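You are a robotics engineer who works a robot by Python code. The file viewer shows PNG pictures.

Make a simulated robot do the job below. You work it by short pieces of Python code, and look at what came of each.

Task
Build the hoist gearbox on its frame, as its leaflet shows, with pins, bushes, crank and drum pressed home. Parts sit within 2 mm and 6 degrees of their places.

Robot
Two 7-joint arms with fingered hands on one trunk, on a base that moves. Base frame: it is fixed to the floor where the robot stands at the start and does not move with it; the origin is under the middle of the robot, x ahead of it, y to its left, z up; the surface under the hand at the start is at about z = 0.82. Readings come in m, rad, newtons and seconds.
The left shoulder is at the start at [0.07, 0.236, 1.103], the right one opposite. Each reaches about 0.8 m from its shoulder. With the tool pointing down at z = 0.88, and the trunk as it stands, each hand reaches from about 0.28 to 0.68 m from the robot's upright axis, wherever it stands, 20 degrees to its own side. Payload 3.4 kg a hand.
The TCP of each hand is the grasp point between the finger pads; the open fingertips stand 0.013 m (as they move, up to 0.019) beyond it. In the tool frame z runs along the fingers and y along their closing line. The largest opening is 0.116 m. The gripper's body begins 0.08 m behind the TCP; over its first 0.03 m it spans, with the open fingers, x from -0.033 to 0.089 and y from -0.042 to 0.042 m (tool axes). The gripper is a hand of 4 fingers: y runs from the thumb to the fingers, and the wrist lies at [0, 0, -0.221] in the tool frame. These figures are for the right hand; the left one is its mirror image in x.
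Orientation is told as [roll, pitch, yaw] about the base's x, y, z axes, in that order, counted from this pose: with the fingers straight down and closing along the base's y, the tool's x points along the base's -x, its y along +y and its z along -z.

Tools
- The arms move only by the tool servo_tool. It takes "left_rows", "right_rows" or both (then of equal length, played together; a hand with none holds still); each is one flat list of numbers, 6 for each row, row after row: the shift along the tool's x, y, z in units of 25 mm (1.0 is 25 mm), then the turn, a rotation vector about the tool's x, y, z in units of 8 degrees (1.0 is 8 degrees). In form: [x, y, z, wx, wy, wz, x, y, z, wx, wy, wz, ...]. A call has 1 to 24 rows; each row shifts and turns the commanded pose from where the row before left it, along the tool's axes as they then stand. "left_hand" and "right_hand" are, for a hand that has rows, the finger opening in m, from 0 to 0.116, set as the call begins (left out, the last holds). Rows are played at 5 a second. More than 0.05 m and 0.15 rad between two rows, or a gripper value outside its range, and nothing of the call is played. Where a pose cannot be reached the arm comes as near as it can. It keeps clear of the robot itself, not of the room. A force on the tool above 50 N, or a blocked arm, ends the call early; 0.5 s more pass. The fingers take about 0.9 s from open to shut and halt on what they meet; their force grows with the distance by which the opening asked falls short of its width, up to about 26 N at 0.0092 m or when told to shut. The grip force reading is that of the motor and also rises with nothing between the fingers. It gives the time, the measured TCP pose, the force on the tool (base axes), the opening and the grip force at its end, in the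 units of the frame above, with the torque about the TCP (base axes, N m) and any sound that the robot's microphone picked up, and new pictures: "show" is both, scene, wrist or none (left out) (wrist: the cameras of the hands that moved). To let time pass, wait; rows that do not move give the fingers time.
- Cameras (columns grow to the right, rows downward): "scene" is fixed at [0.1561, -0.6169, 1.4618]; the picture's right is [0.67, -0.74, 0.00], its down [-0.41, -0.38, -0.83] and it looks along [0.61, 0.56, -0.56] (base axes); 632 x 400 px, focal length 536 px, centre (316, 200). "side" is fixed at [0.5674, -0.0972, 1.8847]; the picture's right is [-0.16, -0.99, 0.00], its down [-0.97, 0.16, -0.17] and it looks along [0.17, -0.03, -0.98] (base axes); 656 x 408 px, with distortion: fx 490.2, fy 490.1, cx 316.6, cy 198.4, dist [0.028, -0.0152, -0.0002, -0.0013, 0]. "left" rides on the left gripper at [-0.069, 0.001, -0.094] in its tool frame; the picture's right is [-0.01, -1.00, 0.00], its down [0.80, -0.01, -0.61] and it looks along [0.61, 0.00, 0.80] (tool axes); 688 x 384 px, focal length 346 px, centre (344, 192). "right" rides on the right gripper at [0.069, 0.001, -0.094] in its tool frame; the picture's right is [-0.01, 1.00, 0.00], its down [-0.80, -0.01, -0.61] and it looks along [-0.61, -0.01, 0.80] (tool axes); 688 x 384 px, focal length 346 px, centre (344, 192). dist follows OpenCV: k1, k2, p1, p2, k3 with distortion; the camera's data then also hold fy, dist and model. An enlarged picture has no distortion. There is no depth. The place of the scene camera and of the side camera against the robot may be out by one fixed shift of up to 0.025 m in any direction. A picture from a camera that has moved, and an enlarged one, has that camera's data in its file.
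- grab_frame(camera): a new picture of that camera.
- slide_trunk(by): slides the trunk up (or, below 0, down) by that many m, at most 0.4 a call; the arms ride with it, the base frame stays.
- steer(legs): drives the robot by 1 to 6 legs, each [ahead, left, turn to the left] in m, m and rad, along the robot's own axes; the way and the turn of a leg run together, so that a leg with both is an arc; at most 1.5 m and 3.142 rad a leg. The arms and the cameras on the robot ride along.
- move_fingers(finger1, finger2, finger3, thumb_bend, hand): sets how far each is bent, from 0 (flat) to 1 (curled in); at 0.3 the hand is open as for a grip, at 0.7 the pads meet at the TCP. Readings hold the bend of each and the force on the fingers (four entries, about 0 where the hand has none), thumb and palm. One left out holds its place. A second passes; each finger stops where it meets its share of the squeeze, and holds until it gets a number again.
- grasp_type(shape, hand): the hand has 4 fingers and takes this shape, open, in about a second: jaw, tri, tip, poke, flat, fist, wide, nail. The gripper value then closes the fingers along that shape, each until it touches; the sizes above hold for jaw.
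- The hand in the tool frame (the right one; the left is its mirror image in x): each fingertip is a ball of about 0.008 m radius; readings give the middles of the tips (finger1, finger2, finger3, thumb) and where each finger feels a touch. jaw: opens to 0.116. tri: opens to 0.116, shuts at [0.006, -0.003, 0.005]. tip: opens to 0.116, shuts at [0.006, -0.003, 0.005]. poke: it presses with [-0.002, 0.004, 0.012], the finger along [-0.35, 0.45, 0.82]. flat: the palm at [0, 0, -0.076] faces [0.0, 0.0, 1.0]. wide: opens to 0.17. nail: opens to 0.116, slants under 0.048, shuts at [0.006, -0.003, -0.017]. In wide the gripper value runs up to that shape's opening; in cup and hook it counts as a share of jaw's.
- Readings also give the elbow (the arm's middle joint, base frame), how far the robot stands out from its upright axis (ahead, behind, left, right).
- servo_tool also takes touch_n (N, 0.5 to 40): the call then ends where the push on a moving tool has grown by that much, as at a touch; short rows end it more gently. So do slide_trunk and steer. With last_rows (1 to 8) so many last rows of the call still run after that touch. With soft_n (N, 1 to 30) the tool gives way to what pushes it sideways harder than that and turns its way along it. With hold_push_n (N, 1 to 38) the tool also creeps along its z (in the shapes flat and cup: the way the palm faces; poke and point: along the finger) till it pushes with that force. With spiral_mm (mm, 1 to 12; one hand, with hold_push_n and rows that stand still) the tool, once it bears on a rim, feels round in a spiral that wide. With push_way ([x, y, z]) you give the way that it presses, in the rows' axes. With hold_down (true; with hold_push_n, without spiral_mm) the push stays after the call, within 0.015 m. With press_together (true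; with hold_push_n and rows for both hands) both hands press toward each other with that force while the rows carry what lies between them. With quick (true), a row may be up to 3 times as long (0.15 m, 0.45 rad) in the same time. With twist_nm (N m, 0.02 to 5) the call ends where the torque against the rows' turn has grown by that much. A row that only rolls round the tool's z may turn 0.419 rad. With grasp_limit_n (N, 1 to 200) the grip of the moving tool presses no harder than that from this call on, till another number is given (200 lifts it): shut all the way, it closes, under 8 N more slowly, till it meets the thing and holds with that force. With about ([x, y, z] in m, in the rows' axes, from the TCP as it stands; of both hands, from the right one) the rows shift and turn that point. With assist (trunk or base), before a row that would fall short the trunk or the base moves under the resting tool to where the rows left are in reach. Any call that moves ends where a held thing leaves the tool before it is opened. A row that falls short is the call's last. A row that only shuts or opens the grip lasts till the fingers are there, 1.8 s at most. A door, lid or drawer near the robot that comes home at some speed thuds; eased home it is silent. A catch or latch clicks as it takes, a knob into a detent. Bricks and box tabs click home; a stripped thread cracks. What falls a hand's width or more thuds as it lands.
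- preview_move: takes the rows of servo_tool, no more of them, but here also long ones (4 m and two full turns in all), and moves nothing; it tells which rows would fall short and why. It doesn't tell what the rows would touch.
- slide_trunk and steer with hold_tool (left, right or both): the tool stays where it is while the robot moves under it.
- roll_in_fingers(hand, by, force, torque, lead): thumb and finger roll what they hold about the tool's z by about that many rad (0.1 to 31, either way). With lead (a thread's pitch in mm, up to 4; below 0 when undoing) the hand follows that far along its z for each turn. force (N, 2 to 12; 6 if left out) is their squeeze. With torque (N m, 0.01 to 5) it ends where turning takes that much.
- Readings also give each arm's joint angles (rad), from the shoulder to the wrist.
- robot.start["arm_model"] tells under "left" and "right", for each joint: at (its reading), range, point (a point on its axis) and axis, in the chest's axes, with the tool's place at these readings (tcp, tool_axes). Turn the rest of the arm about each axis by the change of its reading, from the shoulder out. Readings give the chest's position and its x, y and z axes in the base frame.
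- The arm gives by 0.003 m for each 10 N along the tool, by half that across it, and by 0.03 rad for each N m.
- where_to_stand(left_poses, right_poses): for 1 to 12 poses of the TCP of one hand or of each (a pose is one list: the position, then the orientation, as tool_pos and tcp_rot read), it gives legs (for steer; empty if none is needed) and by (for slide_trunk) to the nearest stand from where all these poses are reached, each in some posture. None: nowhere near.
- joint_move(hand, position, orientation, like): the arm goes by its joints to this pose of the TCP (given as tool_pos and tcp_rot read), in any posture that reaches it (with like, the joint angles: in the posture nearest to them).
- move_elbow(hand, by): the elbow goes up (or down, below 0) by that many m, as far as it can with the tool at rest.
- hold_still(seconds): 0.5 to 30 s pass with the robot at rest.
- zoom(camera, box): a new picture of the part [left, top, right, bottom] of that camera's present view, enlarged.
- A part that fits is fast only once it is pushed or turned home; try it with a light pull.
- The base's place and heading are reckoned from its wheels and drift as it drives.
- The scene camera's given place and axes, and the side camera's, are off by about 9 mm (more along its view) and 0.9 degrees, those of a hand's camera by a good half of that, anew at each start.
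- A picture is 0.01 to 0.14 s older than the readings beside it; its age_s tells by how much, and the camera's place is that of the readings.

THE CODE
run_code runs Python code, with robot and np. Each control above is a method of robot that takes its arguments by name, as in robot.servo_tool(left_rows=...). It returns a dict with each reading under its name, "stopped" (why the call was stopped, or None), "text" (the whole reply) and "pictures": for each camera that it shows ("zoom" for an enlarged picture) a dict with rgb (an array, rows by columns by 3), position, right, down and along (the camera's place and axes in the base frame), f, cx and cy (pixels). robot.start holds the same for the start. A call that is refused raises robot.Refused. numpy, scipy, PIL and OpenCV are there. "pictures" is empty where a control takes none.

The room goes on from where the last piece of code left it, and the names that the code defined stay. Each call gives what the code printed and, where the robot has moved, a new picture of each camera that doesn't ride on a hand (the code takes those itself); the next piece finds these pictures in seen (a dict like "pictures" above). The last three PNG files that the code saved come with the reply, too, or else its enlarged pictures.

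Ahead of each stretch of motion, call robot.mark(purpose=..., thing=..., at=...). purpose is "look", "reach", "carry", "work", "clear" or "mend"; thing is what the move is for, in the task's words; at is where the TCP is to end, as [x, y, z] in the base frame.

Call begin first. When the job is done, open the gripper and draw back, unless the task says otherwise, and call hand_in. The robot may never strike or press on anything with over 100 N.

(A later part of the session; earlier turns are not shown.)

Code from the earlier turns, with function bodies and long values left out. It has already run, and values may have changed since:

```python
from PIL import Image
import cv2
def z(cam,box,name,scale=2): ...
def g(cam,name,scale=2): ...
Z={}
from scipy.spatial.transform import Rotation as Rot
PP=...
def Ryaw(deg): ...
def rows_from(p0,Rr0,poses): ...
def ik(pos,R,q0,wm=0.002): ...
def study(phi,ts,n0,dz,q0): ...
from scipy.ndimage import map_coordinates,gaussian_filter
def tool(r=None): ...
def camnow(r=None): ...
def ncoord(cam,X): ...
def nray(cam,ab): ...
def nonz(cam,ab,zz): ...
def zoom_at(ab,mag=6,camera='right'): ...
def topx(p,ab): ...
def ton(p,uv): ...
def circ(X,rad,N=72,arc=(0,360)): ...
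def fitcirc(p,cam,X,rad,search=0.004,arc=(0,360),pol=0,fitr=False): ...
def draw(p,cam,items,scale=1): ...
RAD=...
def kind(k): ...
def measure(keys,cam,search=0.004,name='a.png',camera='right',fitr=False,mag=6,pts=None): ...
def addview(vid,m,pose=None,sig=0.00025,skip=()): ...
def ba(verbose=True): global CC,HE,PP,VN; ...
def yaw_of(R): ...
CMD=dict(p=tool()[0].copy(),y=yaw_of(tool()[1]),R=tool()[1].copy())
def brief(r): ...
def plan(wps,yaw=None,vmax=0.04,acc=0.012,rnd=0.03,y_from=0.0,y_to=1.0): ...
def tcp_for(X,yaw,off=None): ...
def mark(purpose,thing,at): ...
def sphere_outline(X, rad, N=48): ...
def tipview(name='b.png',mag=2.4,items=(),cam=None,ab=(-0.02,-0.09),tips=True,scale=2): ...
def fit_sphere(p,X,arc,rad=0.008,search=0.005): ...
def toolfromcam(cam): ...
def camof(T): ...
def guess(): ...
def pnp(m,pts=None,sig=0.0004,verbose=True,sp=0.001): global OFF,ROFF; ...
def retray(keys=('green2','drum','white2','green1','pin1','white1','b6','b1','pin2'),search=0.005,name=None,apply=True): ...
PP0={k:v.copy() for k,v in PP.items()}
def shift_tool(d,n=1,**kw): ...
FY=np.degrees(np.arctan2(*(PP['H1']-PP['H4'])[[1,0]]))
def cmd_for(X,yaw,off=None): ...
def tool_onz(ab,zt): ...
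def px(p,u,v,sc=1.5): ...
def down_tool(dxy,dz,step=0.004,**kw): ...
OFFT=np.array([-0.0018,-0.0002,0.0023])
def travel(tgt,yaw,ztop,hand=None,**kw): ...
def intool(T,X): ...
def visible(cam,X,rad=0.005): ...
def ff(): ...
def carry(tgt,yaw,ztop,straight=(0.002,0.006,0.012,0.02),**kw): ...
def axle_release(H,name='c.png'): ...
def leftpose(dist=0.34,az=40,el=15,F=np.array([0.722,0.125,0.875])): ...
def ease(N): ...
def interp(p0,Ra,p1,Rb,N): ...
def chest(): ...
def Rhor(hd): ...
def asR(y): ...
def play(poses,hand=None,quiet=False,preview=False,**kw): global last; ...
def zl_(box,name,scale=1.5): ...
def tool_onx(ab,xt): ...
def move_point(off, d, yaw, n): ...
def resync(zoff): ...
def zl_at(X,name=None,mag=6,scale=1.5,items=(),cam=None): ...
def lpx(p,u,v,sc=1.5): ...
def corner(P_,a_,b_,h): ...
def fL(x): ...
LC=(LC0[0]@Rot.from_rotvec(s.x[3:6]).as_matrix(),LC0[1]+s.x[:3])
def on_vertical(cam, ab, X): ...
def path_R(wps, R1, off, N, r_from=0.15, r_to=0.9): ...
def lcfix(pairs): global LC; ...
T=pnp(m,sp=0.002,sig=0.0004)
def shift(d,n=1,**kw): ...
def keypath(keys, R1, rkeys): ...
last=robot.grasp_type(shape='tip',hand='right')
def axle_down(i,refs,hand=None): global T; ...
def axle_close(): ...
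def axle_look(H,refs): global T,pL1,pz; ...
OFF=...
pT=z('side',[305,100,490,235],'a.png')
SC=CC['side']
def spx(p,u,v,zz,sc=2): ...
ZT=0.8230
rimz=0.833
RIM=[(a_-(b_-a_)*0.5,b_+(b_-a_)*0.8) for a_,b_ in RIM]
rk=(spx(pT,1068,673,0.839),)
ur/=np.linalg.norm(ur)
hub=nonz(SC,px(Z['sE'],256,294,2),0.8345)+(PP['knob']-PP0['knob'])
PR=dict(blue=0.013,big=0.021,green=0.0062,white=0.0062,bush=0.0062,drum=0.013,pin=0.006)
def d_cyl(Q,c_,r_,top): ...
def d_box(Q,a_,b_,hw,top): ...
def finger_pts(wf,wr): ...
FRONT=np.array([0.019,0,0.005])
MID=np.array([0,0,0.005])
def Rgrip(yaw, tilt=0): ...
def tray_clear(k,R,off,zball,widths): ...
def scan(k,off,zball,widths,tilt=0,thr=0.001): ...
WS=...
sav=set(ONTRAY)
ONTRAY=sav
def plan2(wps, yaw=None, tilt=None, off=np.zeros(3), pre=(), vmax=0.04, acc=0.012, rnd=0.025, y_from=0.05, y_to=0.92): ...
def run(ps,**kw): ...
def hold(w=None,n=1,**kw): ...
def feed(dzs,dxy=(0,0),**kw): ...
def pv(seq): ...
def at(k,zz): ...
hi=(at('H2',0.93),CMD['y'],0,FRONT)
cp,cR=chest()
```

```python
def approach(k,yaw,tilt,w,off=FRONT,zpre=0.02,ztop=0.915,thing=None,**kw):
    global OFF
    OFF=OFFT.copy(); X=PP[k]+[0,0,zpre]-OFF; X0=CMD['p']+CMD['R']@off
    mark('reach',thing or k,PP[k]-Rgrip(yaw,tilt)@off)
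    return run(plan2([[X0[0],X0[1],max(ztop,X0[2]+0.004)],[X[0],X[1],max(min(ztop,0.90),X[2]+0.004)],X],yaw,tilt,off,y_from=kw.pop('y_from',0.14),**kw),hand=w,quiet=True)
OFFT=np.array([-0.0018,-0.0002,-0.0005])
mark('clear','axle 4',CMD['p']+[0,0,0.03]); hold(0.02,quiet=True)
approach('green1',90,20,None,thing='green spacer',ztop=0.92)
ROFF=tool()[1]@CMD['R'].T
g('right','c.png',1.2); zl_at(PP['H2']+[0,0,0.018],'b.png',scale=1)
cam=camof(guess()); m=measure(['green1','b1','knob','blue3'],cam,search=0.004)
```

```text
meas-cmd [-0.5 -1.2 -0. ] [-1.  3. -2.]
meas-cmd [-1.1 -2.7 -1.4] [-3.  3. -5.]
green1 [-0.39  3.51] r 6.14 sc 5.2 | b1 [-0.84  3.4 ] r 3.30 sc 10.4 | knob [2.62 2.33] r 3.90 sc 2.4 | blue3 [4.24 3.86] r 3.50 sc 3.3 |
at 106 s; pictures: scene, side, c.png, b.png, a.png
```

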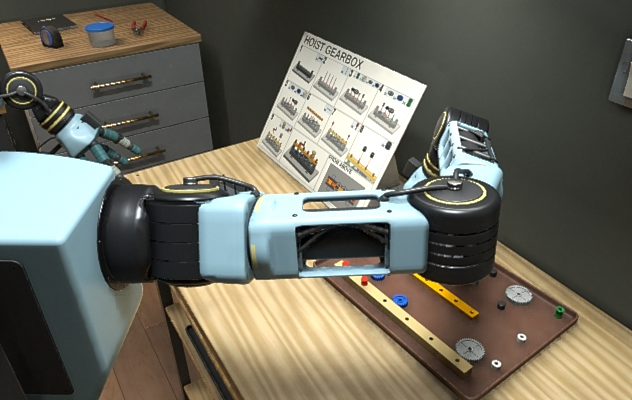

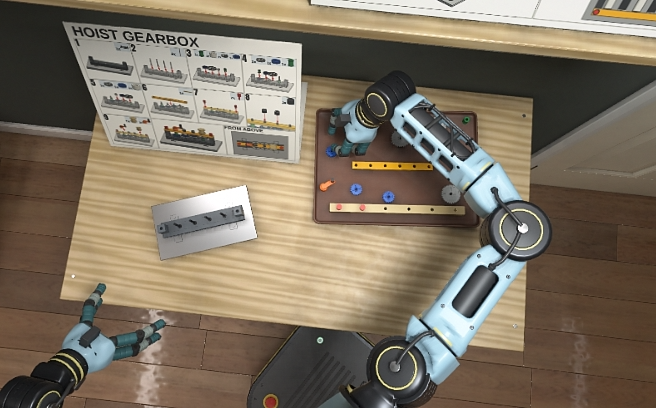

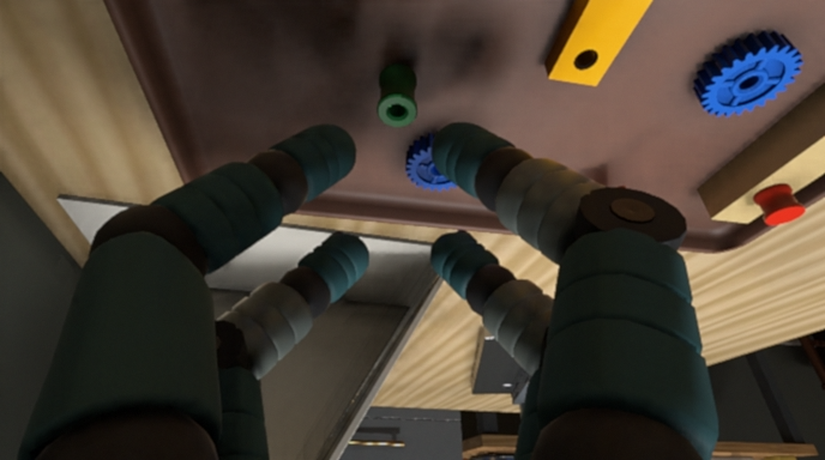

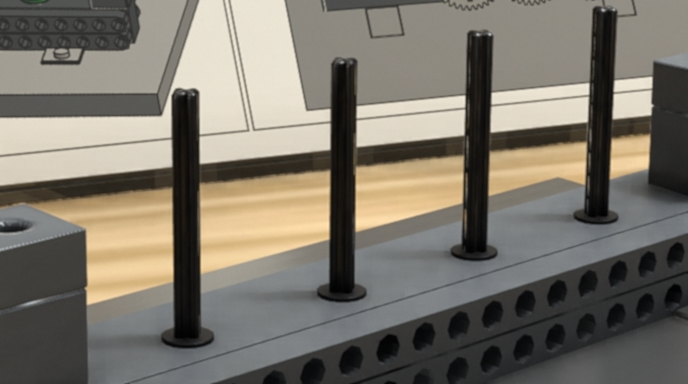

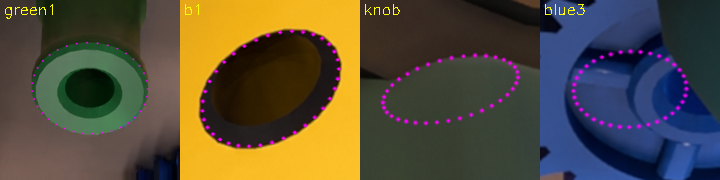

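```python
RAD.update(blue=0.0034,big=0.0034)
def fromread():
    global OFF,ROFF
    OFF=(OFF+2*(tool()[0]-CMD['p']+np.array([0.0004,0.0005,0])))/3; ROFF=tool()[1]@CMD['R'].T
def locate(k,refs,name='a.png',search=0.003):
    global T
    cam=camof(guess()); m=measure([k]+refs,cam,search=search,name=name)
    T=pnp(m,sig=0.001); X=nonz(camof(T),m[k],PP[k][2]); print(k,'moved',((X-PP[k])*1e3).round(2)); PP[k]=X
def descend(k,zball,off=FRONT,**kw):
    T_=guess(); d=at(k,zball)-(T_[0]+T_[1]@off); print('move',(d*1e3).round(2))
    X0=CMD['p']+CMD['R']@off
    return run(plan2([X0+d*[1,1,0.35],X0+d],off=off,vmax=0.01,acc=0.004,rnd=0.004),**kw)
def partfit(k,rad=None,X=None,name='b.png',search=0.002,mag=4,off=FRONT,scale=1.2,arc=(0,360)):
    T_=guess(); cam=camof(T_); X=PP[k] if X is None else X; rad=rad or RAD[kind(k)]
    p=zoom_at(ncoord(cam,X)[0],mag); X2,_,sc=fitcirc(p,cam,X,rad,search,arc=arc)
    pin=T_[0]+T_[1]@off; v=X2-pin; Rh=Ryaw(CMD['y'])
    print('part top rel. pinch (fwd-cam, y, down)',(Rh.T@v*1e3).round(2),'sc %.1f'%sc)
    if name: Image.fromarray(draw(p,cam,[(X2,rad,(255,0,255))],scale)).save(name)
    return X2
fromread(); locate('green1',['b1','pin1','blue1'])
descend('green1',ZT+0.010,quiet=True)
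X=partfit('green1')
```

```text
green1 [0.35 1.69] r 6.14 sc 5.5 | b1 [0.22 1.66] r 3.30 sc 11.3 | pin1 [-0.37  2.08] r 6.00 sc 8.5 | blue1 [-0.82  1.89] r 3.40 sc 7.0 | 
pnp corr [-0.36 -0.81 -0.52  0.38 -0.31  0.49] OFF [-1.41 -2.71 -1.75] res [-0.3  0.2  1.4  0.   1.1  0.5 -3.5 -0.8]
green1 moved [-0.04 -0.04  0.  ]
move [ -0.33   2.5  -24.84]
meas-cmd [-2.1 -0.7 -1.6] [-3.  3. -5.]
part top rel. pinch (fwd-cam, y, down) [ 1.66 -0.7  -6.05] sc 4.1
at 109 s; pictures: scene, side, a.png, b.png
```

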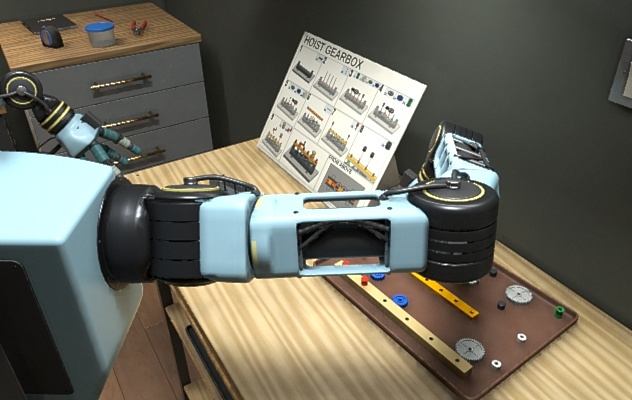

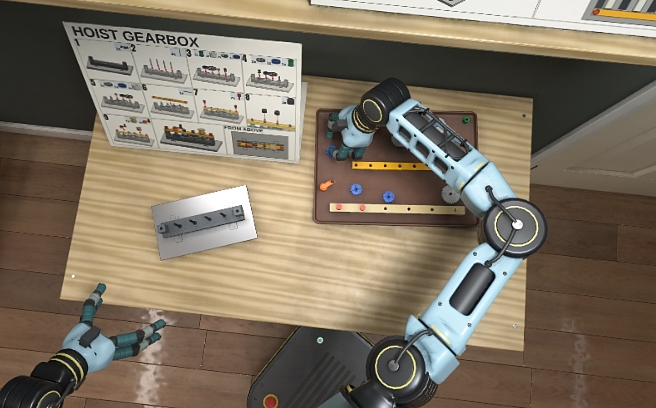

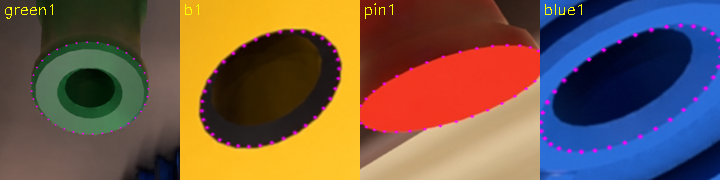

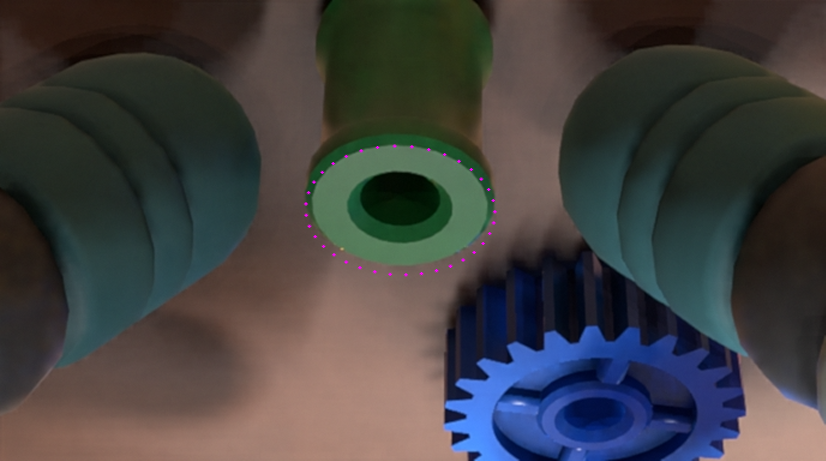

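```python
def fitrings(p,cam,X,rads,search=0.003,arc=(0,360),nrm=None):
    im=np.sqrt(p['rgb'].astype(float))*16; ims=[gaussian_filter(im[...,c],1.0) for c in range(3)]
    def samp(P3):
        uv=topx(p,ncoord(cam,P3)); return np.stack([map_coordinates(i,[uv[:,1],uv[:,0]],order=1,mode='nearest') for i in ims],1)
    mmpx=np.linalg.norm(X-cam[1])/p['f']; dl=1.6*mmpx
    O=np.concatenate([circ(X,q+dl,60,arc) for q in rads]); I=np.concatenate([circ(X,q-dl,60,arc) for q in rads])
    def score(G):
        D=np.concatenate([G,np.zeros((len(G),1))],1)[:,None,:]
        e=np.linalg.norm(samp((O[None]+D).reshape(-1,3))-samp((I[None]+D).reshape(-1,3)),axis=1); return np.sqrt(np.minimum(e,40).reshape(len(G),-1)).mean(1)
    best=np.zeros(2); stp=max(1.5*mmpx,search/28)
    for rng,sp in ((search,stp),(stp*1.5,stp/4),(stp/3,stp/12)):
        gx=np.arange(-rng,rng+1e-9,sp); G=np.stack(np.meshgrid(gx,gx),-1).reshape(-1,2)+best; sc=score(G); best=G[sc.argmax()]
    return X+np.array([best[0],best[1],0]),sc.max()
RINGS=dict(green=(0.0057,0.00335),white=(0.0057,0.00335),blue=(0.00335,0.0047,0.0088),big=(0.00335,0.0047,0.0172),b=(0.0033,),H=(0.00335,),pin=(0.00595,),drum=(0.013,),knob=(0.0039,),co=(0.00415,),bush=(0.0052,))
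def radial(p,cam,X,r0,r1):
    im=np.sqrt(p['rgb'].astype(float))*16; rs_=np.arange(r0,r1,0.00005); out=[]
    for q in rs_:
        uv=topx(p,ncoord(cam,circ(X,q,90))); out.append(np.stack([map_coordinates(im[...,c],[uv[:,1],uv[:,0]],order=1,mode='nearest') for c in range(3)],1))
    out=np.array(out); e=np.sqrt(np.linalg.norm(out[2:]-out[:-2],axis=2)).mean(1)
    print([(round(rs_[i+1]*1e3,2),round(e[i],1)) for i in range(1,len(e)-1) if e[i]>e[i-1] and e[i]>e[i+1] and e[i]>0.65*e.max()])
def measure(keys,cam,search=0.003,name='a.png',camera='right',mag=6,pts=None,**kw):
    out={};tiles=[]; pts=pts or PP
    for k in keys:
        X=pts[k]; rads=RINGS[kind(k)]; mg=min(mag,170/(346*(max(rads)+search)/np.linalg.norm(X-cam[1]))); p=zoom_at(ncoord(cam,X)[0],max(mg,1.5),camera)
        Xf,sc=fitrings(p,cam,X,rads,search); ab=ncoord(cam,Xf)[0]; out[k]=ab
        print(k,((Xf-X)*1000).round(2)[:2],'sc %.1f'%sc,end=' | ')
        im=draw(p,cam,[(Xf,q,(255,0,255)) for q in rads]); u,v=topx(p,ab)[0]; hw=max(40,int(1.35*max(rads)*p['f']/np.linalg.norm(X-cam[1])))
        tile=cv2.resize(cv2.getRectSubPix(im,(2*hw,2*hw),(float(u),float(v))),(200,200),interpolation=cv2.INTER_AREA); cv2.putText(tile,k,(3,14),0,0.5,(255,255,0),1); tiles.append(tile)
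    print()
    if name: Image.fromarray(np.hstack(tiles)).save(name)
    return out
def partfit(k,X=None,name='b.png',search=0.003,off=FRONT,scale=1.2,mag=None):
    T_=guess(); cam=camof(T_); X=PP[k] if X is None else X; rads=RINGS[kind(k)]
    p=zoom_at(ncoord(cam,X)[0],mag or (2.2 if 'big' in k else 3 if 'blue' in k or 'drum' in k else 4)); X2,sc=fitrings(p,cam,X,rads,search)
    v=X2-(T_[0]+T_[1]@off); print('part top rel. pinch (to cam, y, down)',(Ryaw(CMD['y']).T@v*1e3).round(2),'sc %.1f'%sc)
    if name: Image.fromarray(draw(p,cam,[(X2,q,(255,0,255)) for q in rads],scale)).save(name)
    partfit.p=p; return X2
cam=camof(guess()); m=measure(['green1','b1','blue3','blue1'],cam)
T=pnp(m,sig=0.0015)
X=partfit('green1'); radial(partfit.p,camof(guess()),X,0.002,0.007)
p=zoom_at(m['blue3'],4); radial(p,camof(T),nonz(camof(T),m['blue3'],PP['blue3'][2]),0.002,0.012)
```

```text
green1 [ 0.71 -2.23] sc 5.9 | b1 [ 1.1  -2.72] sc 6.3 | blue3 [ 0.61 -1.89] sc 4.8 | blue1 [ 0.39 -2.35] sc 4.3 | 
pnp corr [-0.5   1.79 -0.22 -0.24 -0.05 -0.67] OFF [-2.15 -0.24 -1.93] res [-0.4 -0.2  1.9  1.6 -0.4 -0.9 -0.8 -0.5]
part top rel. pinch (to cam, y, down) [ 2.45 -0.66 -6.21] sc 5.9
[(np.float64(3.35), np.float64(6.0)), (np.float64(5.65), np.float64(5.1))]
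[(np.float64(3.35), np.float64(4.5)), (np.float64(8.65), np.float64(4.7))]
at 109 s; pictures: a.png, b.png
```

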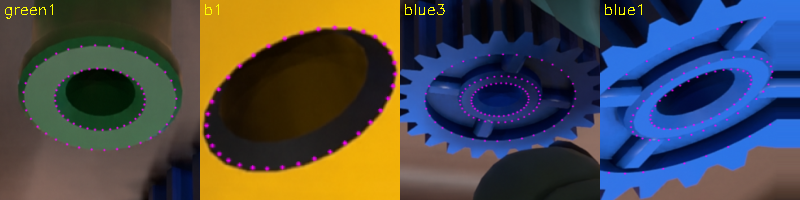

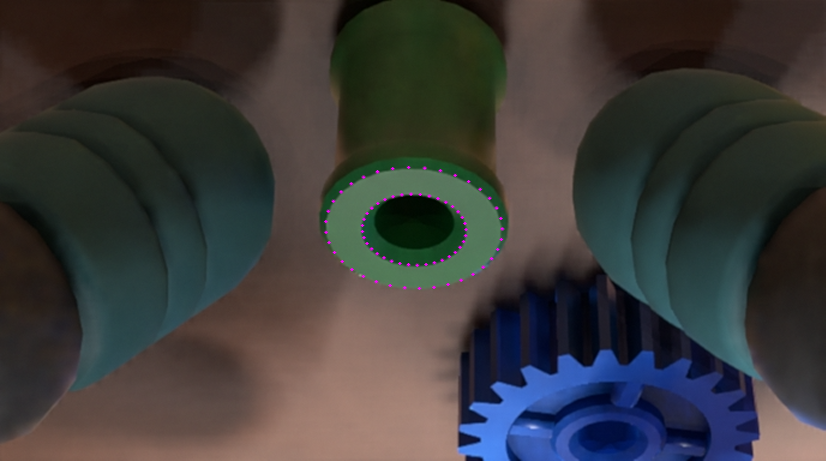

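```python
RINGS.update(green=(0.00565,0.00335),white=(0.00565,0.00335),blue=(0.00335,0.00865))
def centre(X,off=FRONT,dz=0):
    T_=guess(); d=X-(T_[0]+T_[1]@off); return feed([dz,0],dxy=d[:2],quiet=True)
centre(X)
hold(0.005,n=2,grasp_limit_n=8)
X=partfit('green1')
```

```text
meas-cmd [-2.4 -0.1 -0.4] [-3.  1. -5.]
clock: 110.9 ; tool_pos: [0.8424, -0.1973, 0.8454] ; tcp_rot: [0.001, -0.346, 1.565] ; force: [0.0, -0.8, 0.2] ; mean force: [-0.02, -0.1, 0.38] ; moment: [-0.02, 0.03, 0.01] ; width: 0.012 ; grasp_force: 3.7 ; finger forces: [2.7, 0.0, 0.1, 0.1, 2.7, 0.0] ; fingertips: [[0.0194, 0.0117, 0.0045], [-0.0187, 0.0074, 0.0021], [-0.0194, -0.0083, 0.0014], [0.0175, -0.0133, 0.0044]] ; touch: [[0.0186, 0.0044, 0.0044], -, -, [0.0178, -0.0076, 0.0033]] ; joint angles: [1.082, 1.681, -1.276, 1.546, 1.937, -1.199, -2.648] ; right joints allow a turn about the tool's z of: [5.585, -0.349]
meas-cmd [-2.5 -0.1 -0.5] [-3.  1. -5.]
part top rel. pinch (to cam, y, down) [-0.74 -1.01 -6.21] sc 6.1
at 111 s; pictures: scene, side, b.png
```

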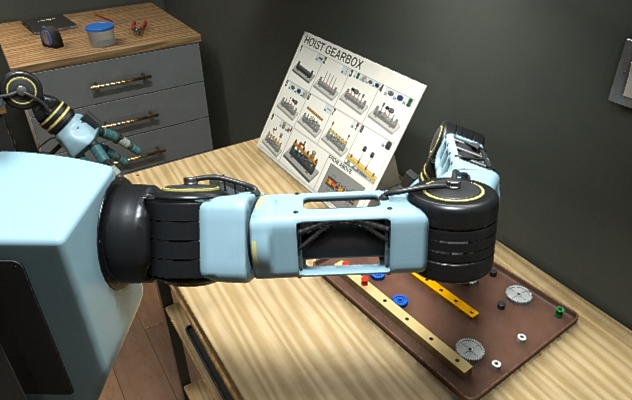

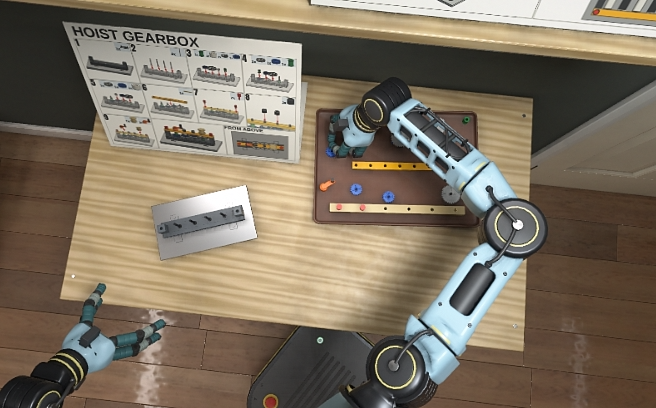

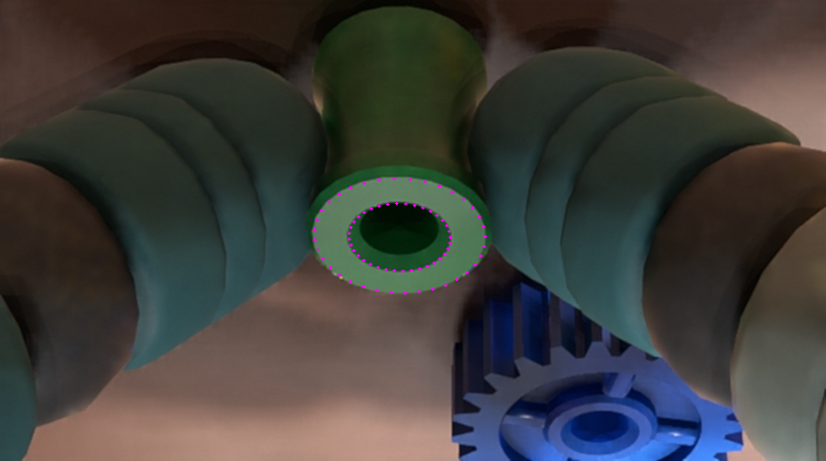

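```python
print(last['right_bend'])
def fingers(**kw):
    global last
    last=robot.move_fingers(hand='right',**kw); brief(last); print(last['right_bend'])
fingers(finger2=0.6,finger3=0.6)
X=partfit('green1')
```

```text
[0.68, 0.71, 0.7, 0.65]
clock: 111.7 ; tool_pos: [0.8425, -0.1974, 0.8454] ; tcp_rot: [0.003, -0.346, 1.565] ; force: [0.8, -0.8, 0.2] ; mean force: [0.23, -0.03, -0.21] ; moment: [-0.04, 0.01, -0.01] ; width: 0.0102 ; grasp_force: 2.0 ; finger forces: [2.4, 0.0, 0.0, 0.0, 2.4, 0.0] ; fingertips: [[0.0194, 0.0117, 0.0045], [-0.0192, 0.0133, 0.0042], [-0.0184, -0.0158, 0.0033], [0.0175, -0.0133, 0.0044]] ; touch: [[0.0196, 0.0051, 0.0039], -, -, [0.0178, -0.0071, 0.0039]] ; joint angles: [1.082, 1.681, -1.276, 1.546, 1.937, -1.199, -2.648]
[0.68, 0.67, 0.65, 0.65]
part top rel. pinch (to cam, y, down) [-0.54 -1.07 -6.21] sc 5.9
at 112 s; pictures: scene, side, b.png
```

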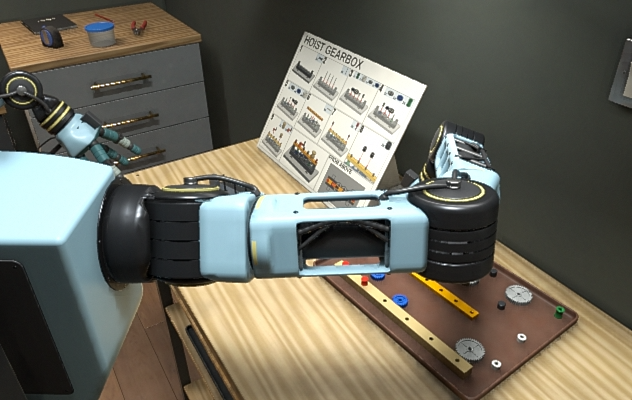

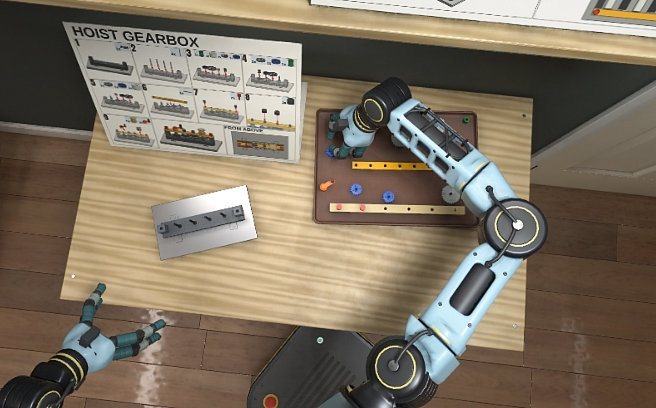

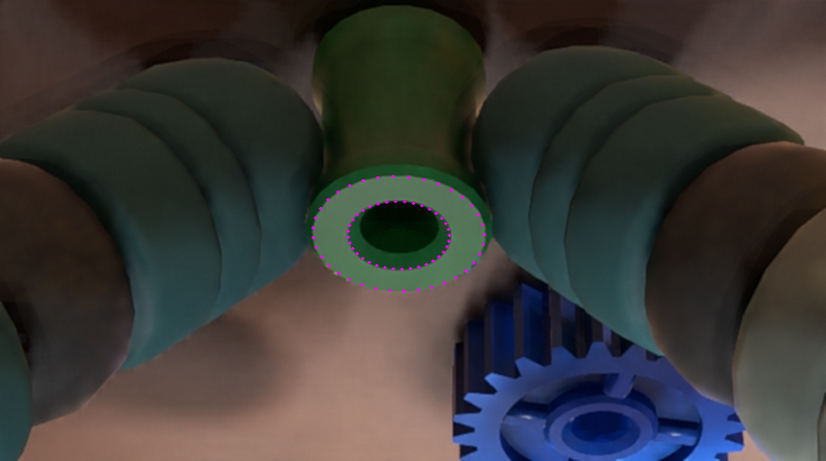

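```python
ZA=0.8870; ZC=0.8477
for i in (1,2,3,4): PP['A%d'%i]=at('H%d'%i,ZA); PP['co_%d'%i]=at('H%d'%i,ZC)
RINGS['co_']=(0.00415,)
OFFF=np.array([-0.0005,-0.0003,-0.0002])
HELD={}
def note_held(k,X,h):
    T_=guess(); HELD.update(k=k,top=T_[1].T@(X-T_[0]),h=h)
def carry_to(A,yaw,tilt,gap=0.004,ztop=0.925,thing=None,pre=(0.002,0.007,0.016),zA=None,**kw):
    global OFF
    OFF=OFFF.copy(); off=HELD['top']; X=at(A,(zA or ZA)+gap+HELD['h'])-OFF; X0=CMD['p']+CMD['R']@off
    mark('carry',thing or HELD['k'],X-Rgrip(yaw,tilt)@off-[0,0,0.03])
    ps=plan2([[X0[0],X0[1],ztop],[X[0],X[1],max(ztop,X[2]+0.01)],X+[0,0,0.002]],yaw,tilt,off,pre=pre,y_to=0.9,**kw)
    q,R,y,t_=ps[-1]; ps+=[(q-[0,0,0.0015],R,y,t_),(q-[0,0,0.002],R,y,t_),(q-[0,0,0.002],R,y,t_)]
    run(ps); fromread()
note_held('green1',X,0.016)
carry_to('A4',FY,20,thing='green spacer')
g('right','a.png',1.5)
pL1=zl_at(at('A4',0.885),'b.png',scale=1.5)
```

```text
clock: 115.7 ; tool_pos: [0.722, 0.0891, 0.9113] ; tcp_rot: [-0.005, -0.349, 1.617] ; force: [-0.4, -0.3, -0.3] ; moment: [0.02, 0.02, -0.02] ; width: 0.0102 ; grasp_force: 2.2 ; finger forces: [2.3, 0.0, 0.0, 0.0, 2.3, 0.0] ; fingertips: [[0.0194, 0.0117, 0.0045], [-0.019, 0.0146, 0.0036], [-0.0185, -0.0171, 0.0042], [0.0175, -0.0133, 0.0044]] ; touch: [[0.0197, 0.0047, 0.0046], -, -, [0.0175, -0.0067, 0.0039]] ; joint angles: [1.325, 1.091, -1.229, 1.855, 1.55, -1.374, -1.742] ; right joints allow a turn about the tool's z of: [4.712, -1.222]
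meas-cmd [-1.2  0.  -0.9] [ 0. -5. -6.]
at 116 s; pictures: scene, side, a.png, b.png
```

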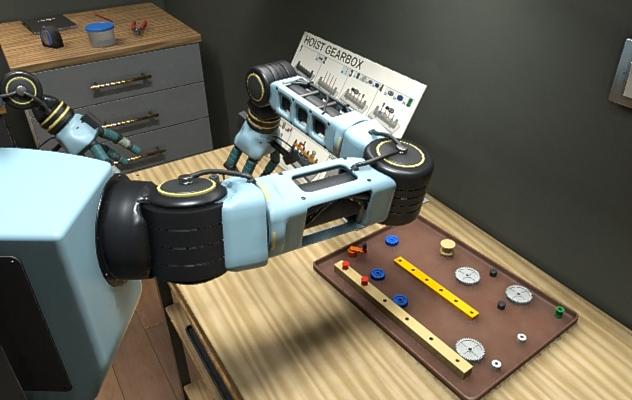

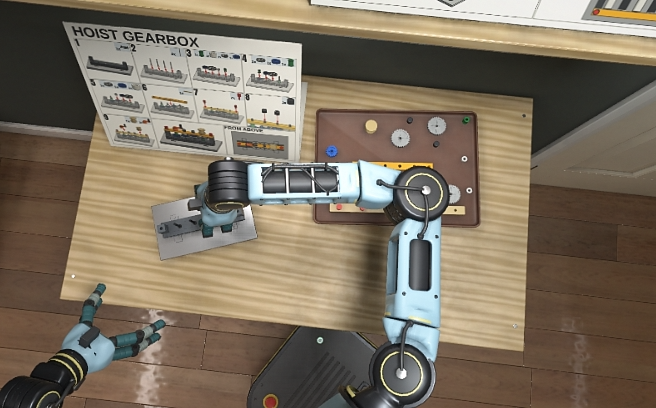

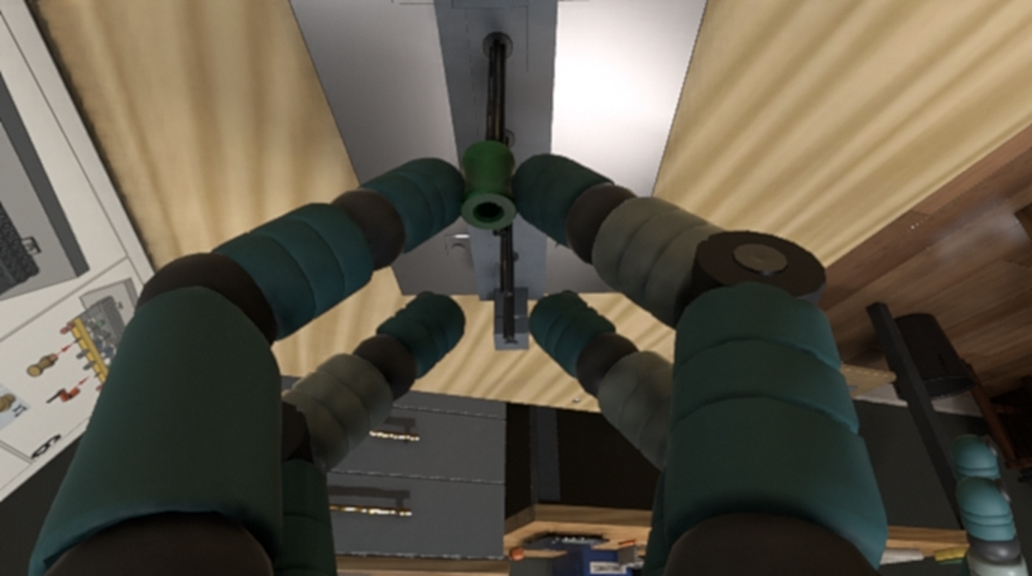

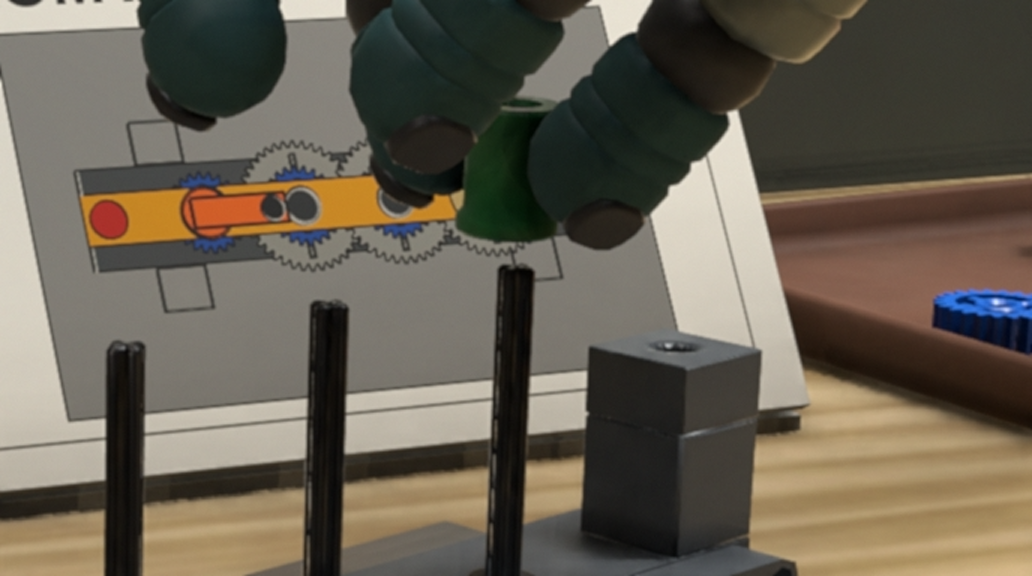

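```python
cam=camof(guess()); m=measure(['co_4'],cam,name=None); T=pnp(m)
X=partfit('green1',X=T[0]+T[1]@HELD['top'],name=None)
print('top vs axle',((X-PP['A4'])*1e3).round(2))
pz=tipview('a.png',cam=camof(T),tips=False,items=[(X,0.00565,(255,0,255)),(X-[0,0,0.0152],0.0062,(255,255,0)),(PP['A4'],0.0024,(0,255,255)),(PP['A4']-[0,0,0.015],0.0024,(0,255,255))],ab=(-0.04,-0.25),mag=5,scale=1.5)
pL1=zl_at(at('A4',0.893),None); im=draw(pL1,LC,[(X,0.00565,(255,0,255)),(X-[0,0,0.0152],0.0062,(255,255,0)),(PP['A4'],0.0024,(0,255,255))],3)[::-1,::-1]
Image.fromarray(im[576-400:576+250,1032-400:1032+400]).save('b.png')
```

```text
co_4 [-1.21 -0.42] sc 5.5 | 
pnp corr [ 1.37  0.38  0.25  0.03 -0.1   0.03] OFF [ 0.5   0.56 -0.48] res [-0.1  0. ]
part top rel. pinch (to cam, y, down) [-0.52 -1.   -6.22] sc 6.0
top vs axle [ 0.91  0.85 19.73]
at 116 s; pictures: a.png, b.png
```

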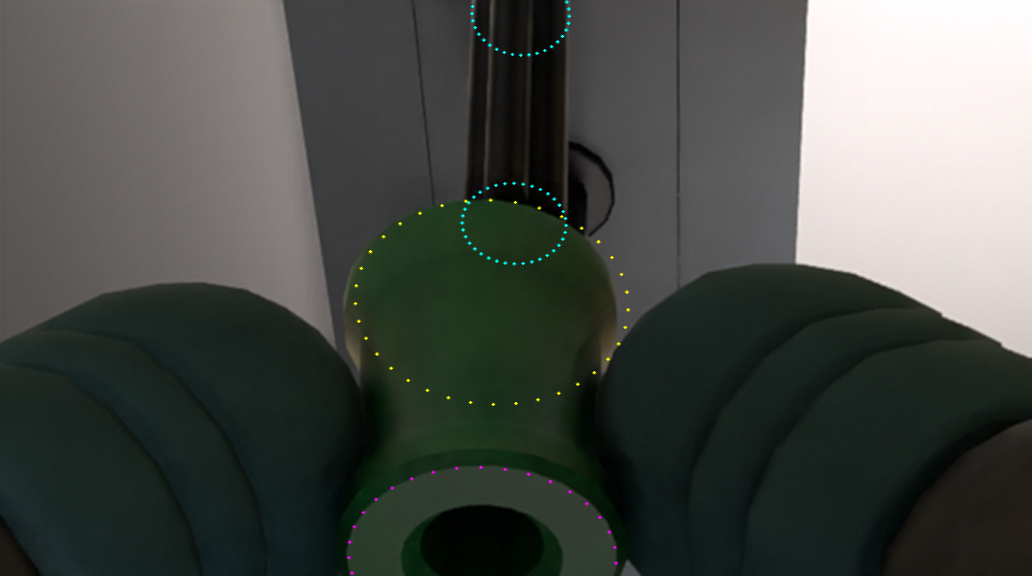

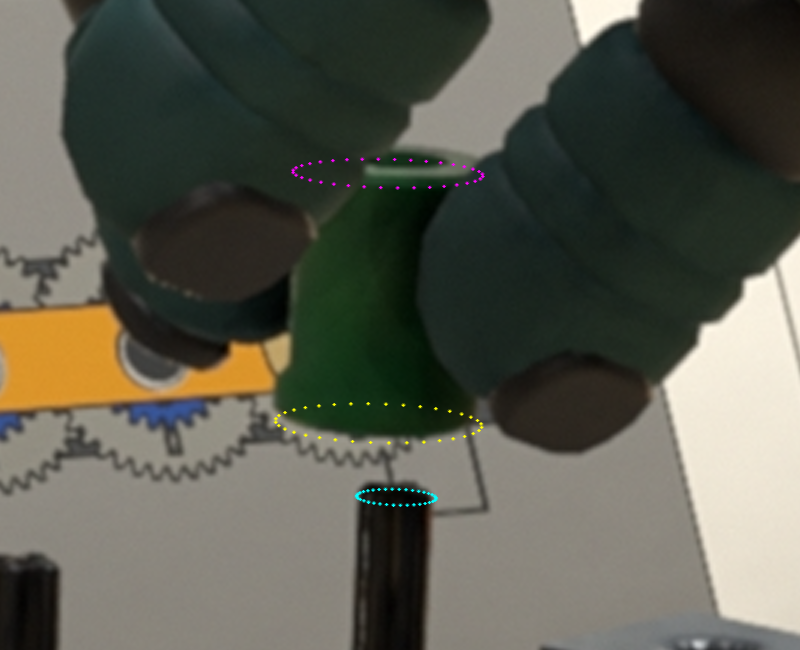

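```python
def thread(dxy,gap,total,**kw):
    a_=[(gap-0.0012)/2]*2 if gap>0.002 else [0.0003]; slow=[0.0008]*5; rest=total-sum(a_)-sum(slow); n_=int(np.ceil((rest-0.004)/0.0045))
    return feed(a_+slow+[0.002]+[(rest-0.004)/n_]*n_+[0.002],dxy=dxy,touch_n=kw.pop('touch_n',3),**kw)
thread((-0.0015,0.0001),0.0043,0.0423)
pL1=zl_at(at('A4',0.865),'b.png',scale=1.2)
```

```text
clock: 119.3 ; tool_pos: [0.7205, 0.0896, 0.8698] ; tcp_rot: [-0.003, -0.349, 1.617] ; force: [0.4, 0.2, 1.3] ; moment: [0.02, 0.0, -0.01] ; width: 0.0102 ; grasp_force: 2.5 ; finger forces: [2.3, 0.0, 0.0, 0.1, 2.3, 0.0] ; fingertips: [[0.0194, 0.0117, 0.0045], [-0.019, 0.0146, 0.0036], [-0.0185, -0.0171, 0.0042], [0.0175, -0.0133, 0.0044]] ; touch: [[0.0181, 0.0051, 0.0038], -, -, [0.0182, -0.0073, 0.0038]] ; joint angles: [1.243, 1.093, -1.262, 1.857, 1.489, -1.281, -1.749] ; right joints allow a turn about the tool's z of: [4.712, -1.222]
meas-cmd [-1.2  0.4 -0.1] [ 0. -3. -5.]
at 119 s; pictures: scene, side, b.png
```

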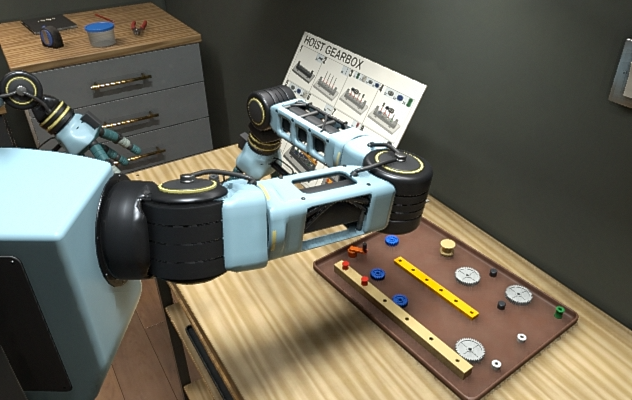

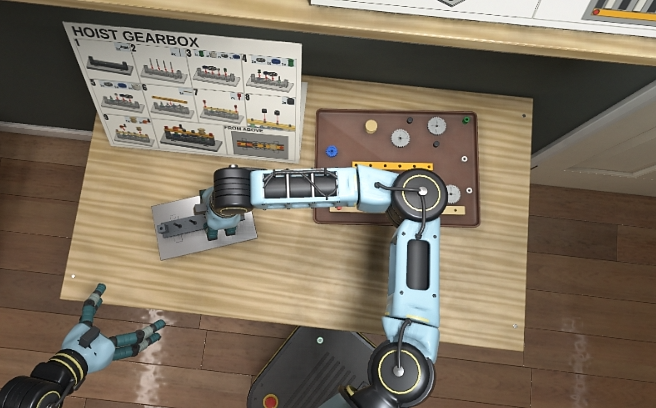

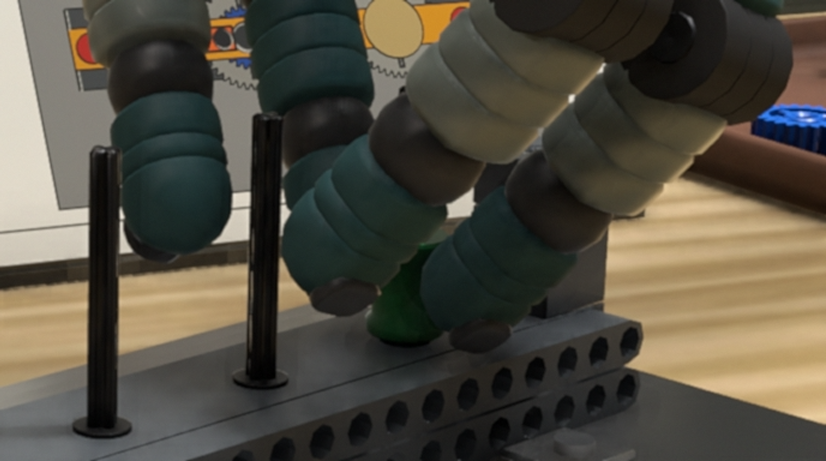

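```python
def approach(k,yaw,tilt,w,off=FRONT,zpre=0.02,ztop=0.915,thing=None,**kw):
    global OFF
    OFF=OFFT.copy(); X=PP[k]+[0,0,zpre]-OFF; X0=CMD['p']+CMD['R']@off
    mark('reach',thing or k,PP[k]-Rgrip(yaw,tilt)@off)
    pre=[]; dz=0.004; zz=0
    while X0[2]+zz<0.897: zz+=dz; pre.append(zz); dz=min(dz*2,0.018)
    ps=plan2([[X0[0],X0[1],max(ztop,X0[2]+zz+0.004)],[X[0],X[1],max(min(ztop,0.895),X[2]+0.01)],X+[0,0,0.003]],yaw,tilt,off,pre=pre,y_from=kw.pop('y_from',0.03),**kw)
    q,R,y,t_=ps[-1]; ps+=[(q-[0,0,0.002],R,y,t_),(q-[0,0,0.003],R,y,t_),(q-[0,0,0.003],R,y,t_)]
    if w is not None and len(pre)>1:
        run(ps[:len(pre)],quiet=True); ps=ps[len(pre):]
    run(ps,hand=w,quiet=True); fromread()
def release(w,thing):
    mark('clear',thing,CMD['p']+[0,0,0.05]); hold(w,quiet=True,grasp_limit_n=10)
ONTRAY.discard('green1'); OFFT=np.array([-0.0018,-0.0002,-0.0008])
release(0.02,'green spacer')
approach('white1',70,0,None,thing='white spacer')
g('right','c.png',1); zl_at(at('H3',0.865),'b.png',scale=1)
locate('white1',['b6','b5'])
```

```text
meas-cmd [-1.2  0.3 -0.1] [ 0. -5. -6.]
meas-cmd [-2.9 -0.9 -1.4] [ 4. -1. -2.]
white1 [-2.96  1.65] sc 1.0 | b6 [2.61 3.13] sc 2.6 | b5 [ 0.82 -0.38] sc 6.3 | 
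pnp corr [-0.21 -0.6   0.7  -0.13 -0.05  4.71] OFF [-2.66 -1.14 -0.53] res [-26.    0.9   6.5 -13.9   0.9   1. ]
white1 moved [-3.2   1.07  0.  ]
at 126 s; pictures: scene, side, c.png, b.png, a.png
```

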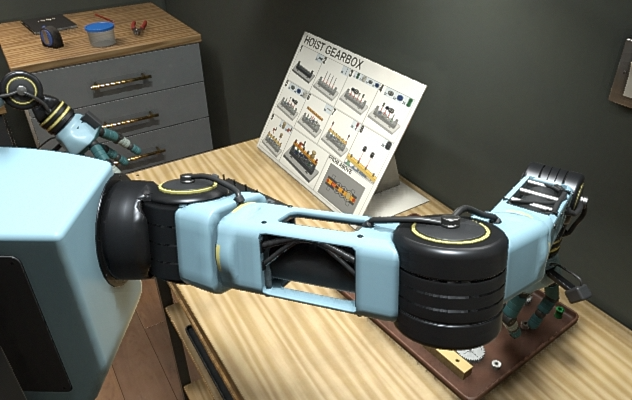

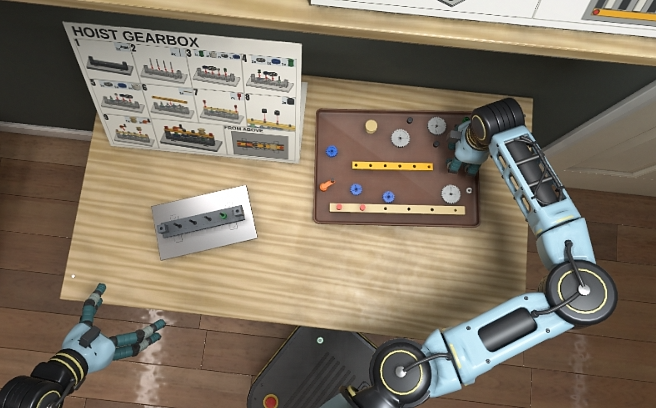

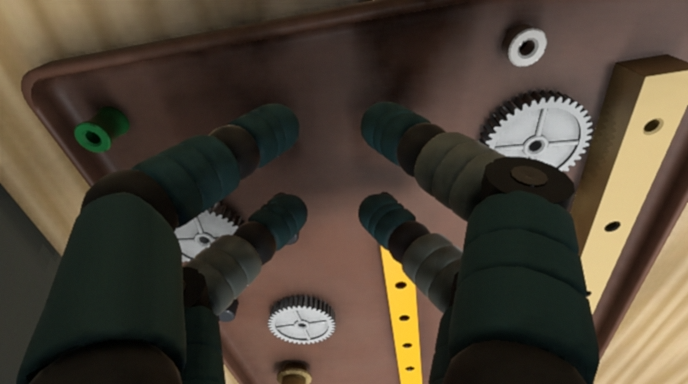

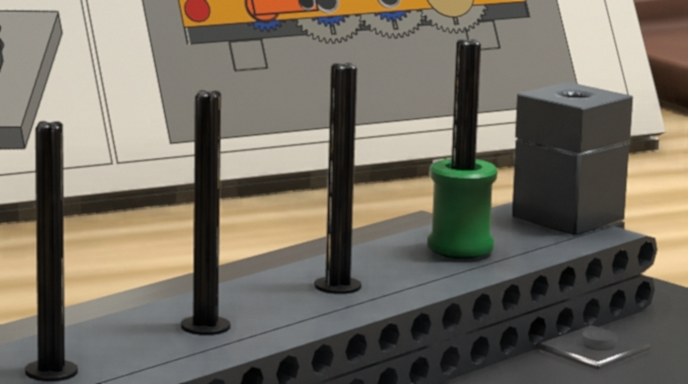

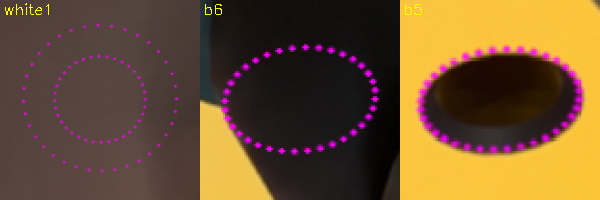

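```python
print(last['text'].split('right_tool_pos')[1])
g('right','a.png',2)
z('side',[390,90,540,250],'b.png',1.5)
z('scene',[440,240,632,400],'c.png',1.5)
print(PP['white1'],PP0['white1'],CMD['p'])
```

```text
: [0.7653, -0.4456, 0.8556]
right_tcp_rot: [0.0, -0.004, 1.22]
right_force: [0.4, 0.1, 0.7]
right_moment: [-0.06, 0.0, 0.02]
right_width: 0.0194
right_grasp_force: 0.1
right_shape: tip
right_bend: [0.63, 0.63, 0.63, 0.64]
right_finger forces: [0.0, 0.0, 0.1, 0.0, 0.0, 0.0]
right_fingertips: [[0.0199, 0.0181, 0.0049], [-0.0191, 0.0175, 0.0045], [-0.0187, -0.0173, 0.0052], [0.0174, -0.0179, 0.0052]]
right_joint angles: [1.262, 2.131, -1.539, 1.607, 1.731, -1.333, -2.625]
right_elbow: [0.4672, -0.4671, 1.1452]
right joints allow a turn about the tool's z of: [6.109, -0.349]
trunk travel left (down, up): [-0.611, 0.329]
robot x, y, heading: [0.1886, -0.0688, 0.708]
stands out: [0.577, 0.263, 0.461, 0.724]
chest position: [0.1898, -0.0703, 1.1064]
chest axes: [[0.7608, 0.649, -0.0016], [-0.649, 0.7608, 0.0014], [0.0021, 0.0, 1.0]]
[ 0.75666635 -0.4616576   0.83115665] [ 0.76075661 -0.46486691  0.83115665] [ 0.76816169 -0.44467134  0.85695665]
at 126 s; pictures: a.png, b.png, c.png
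```

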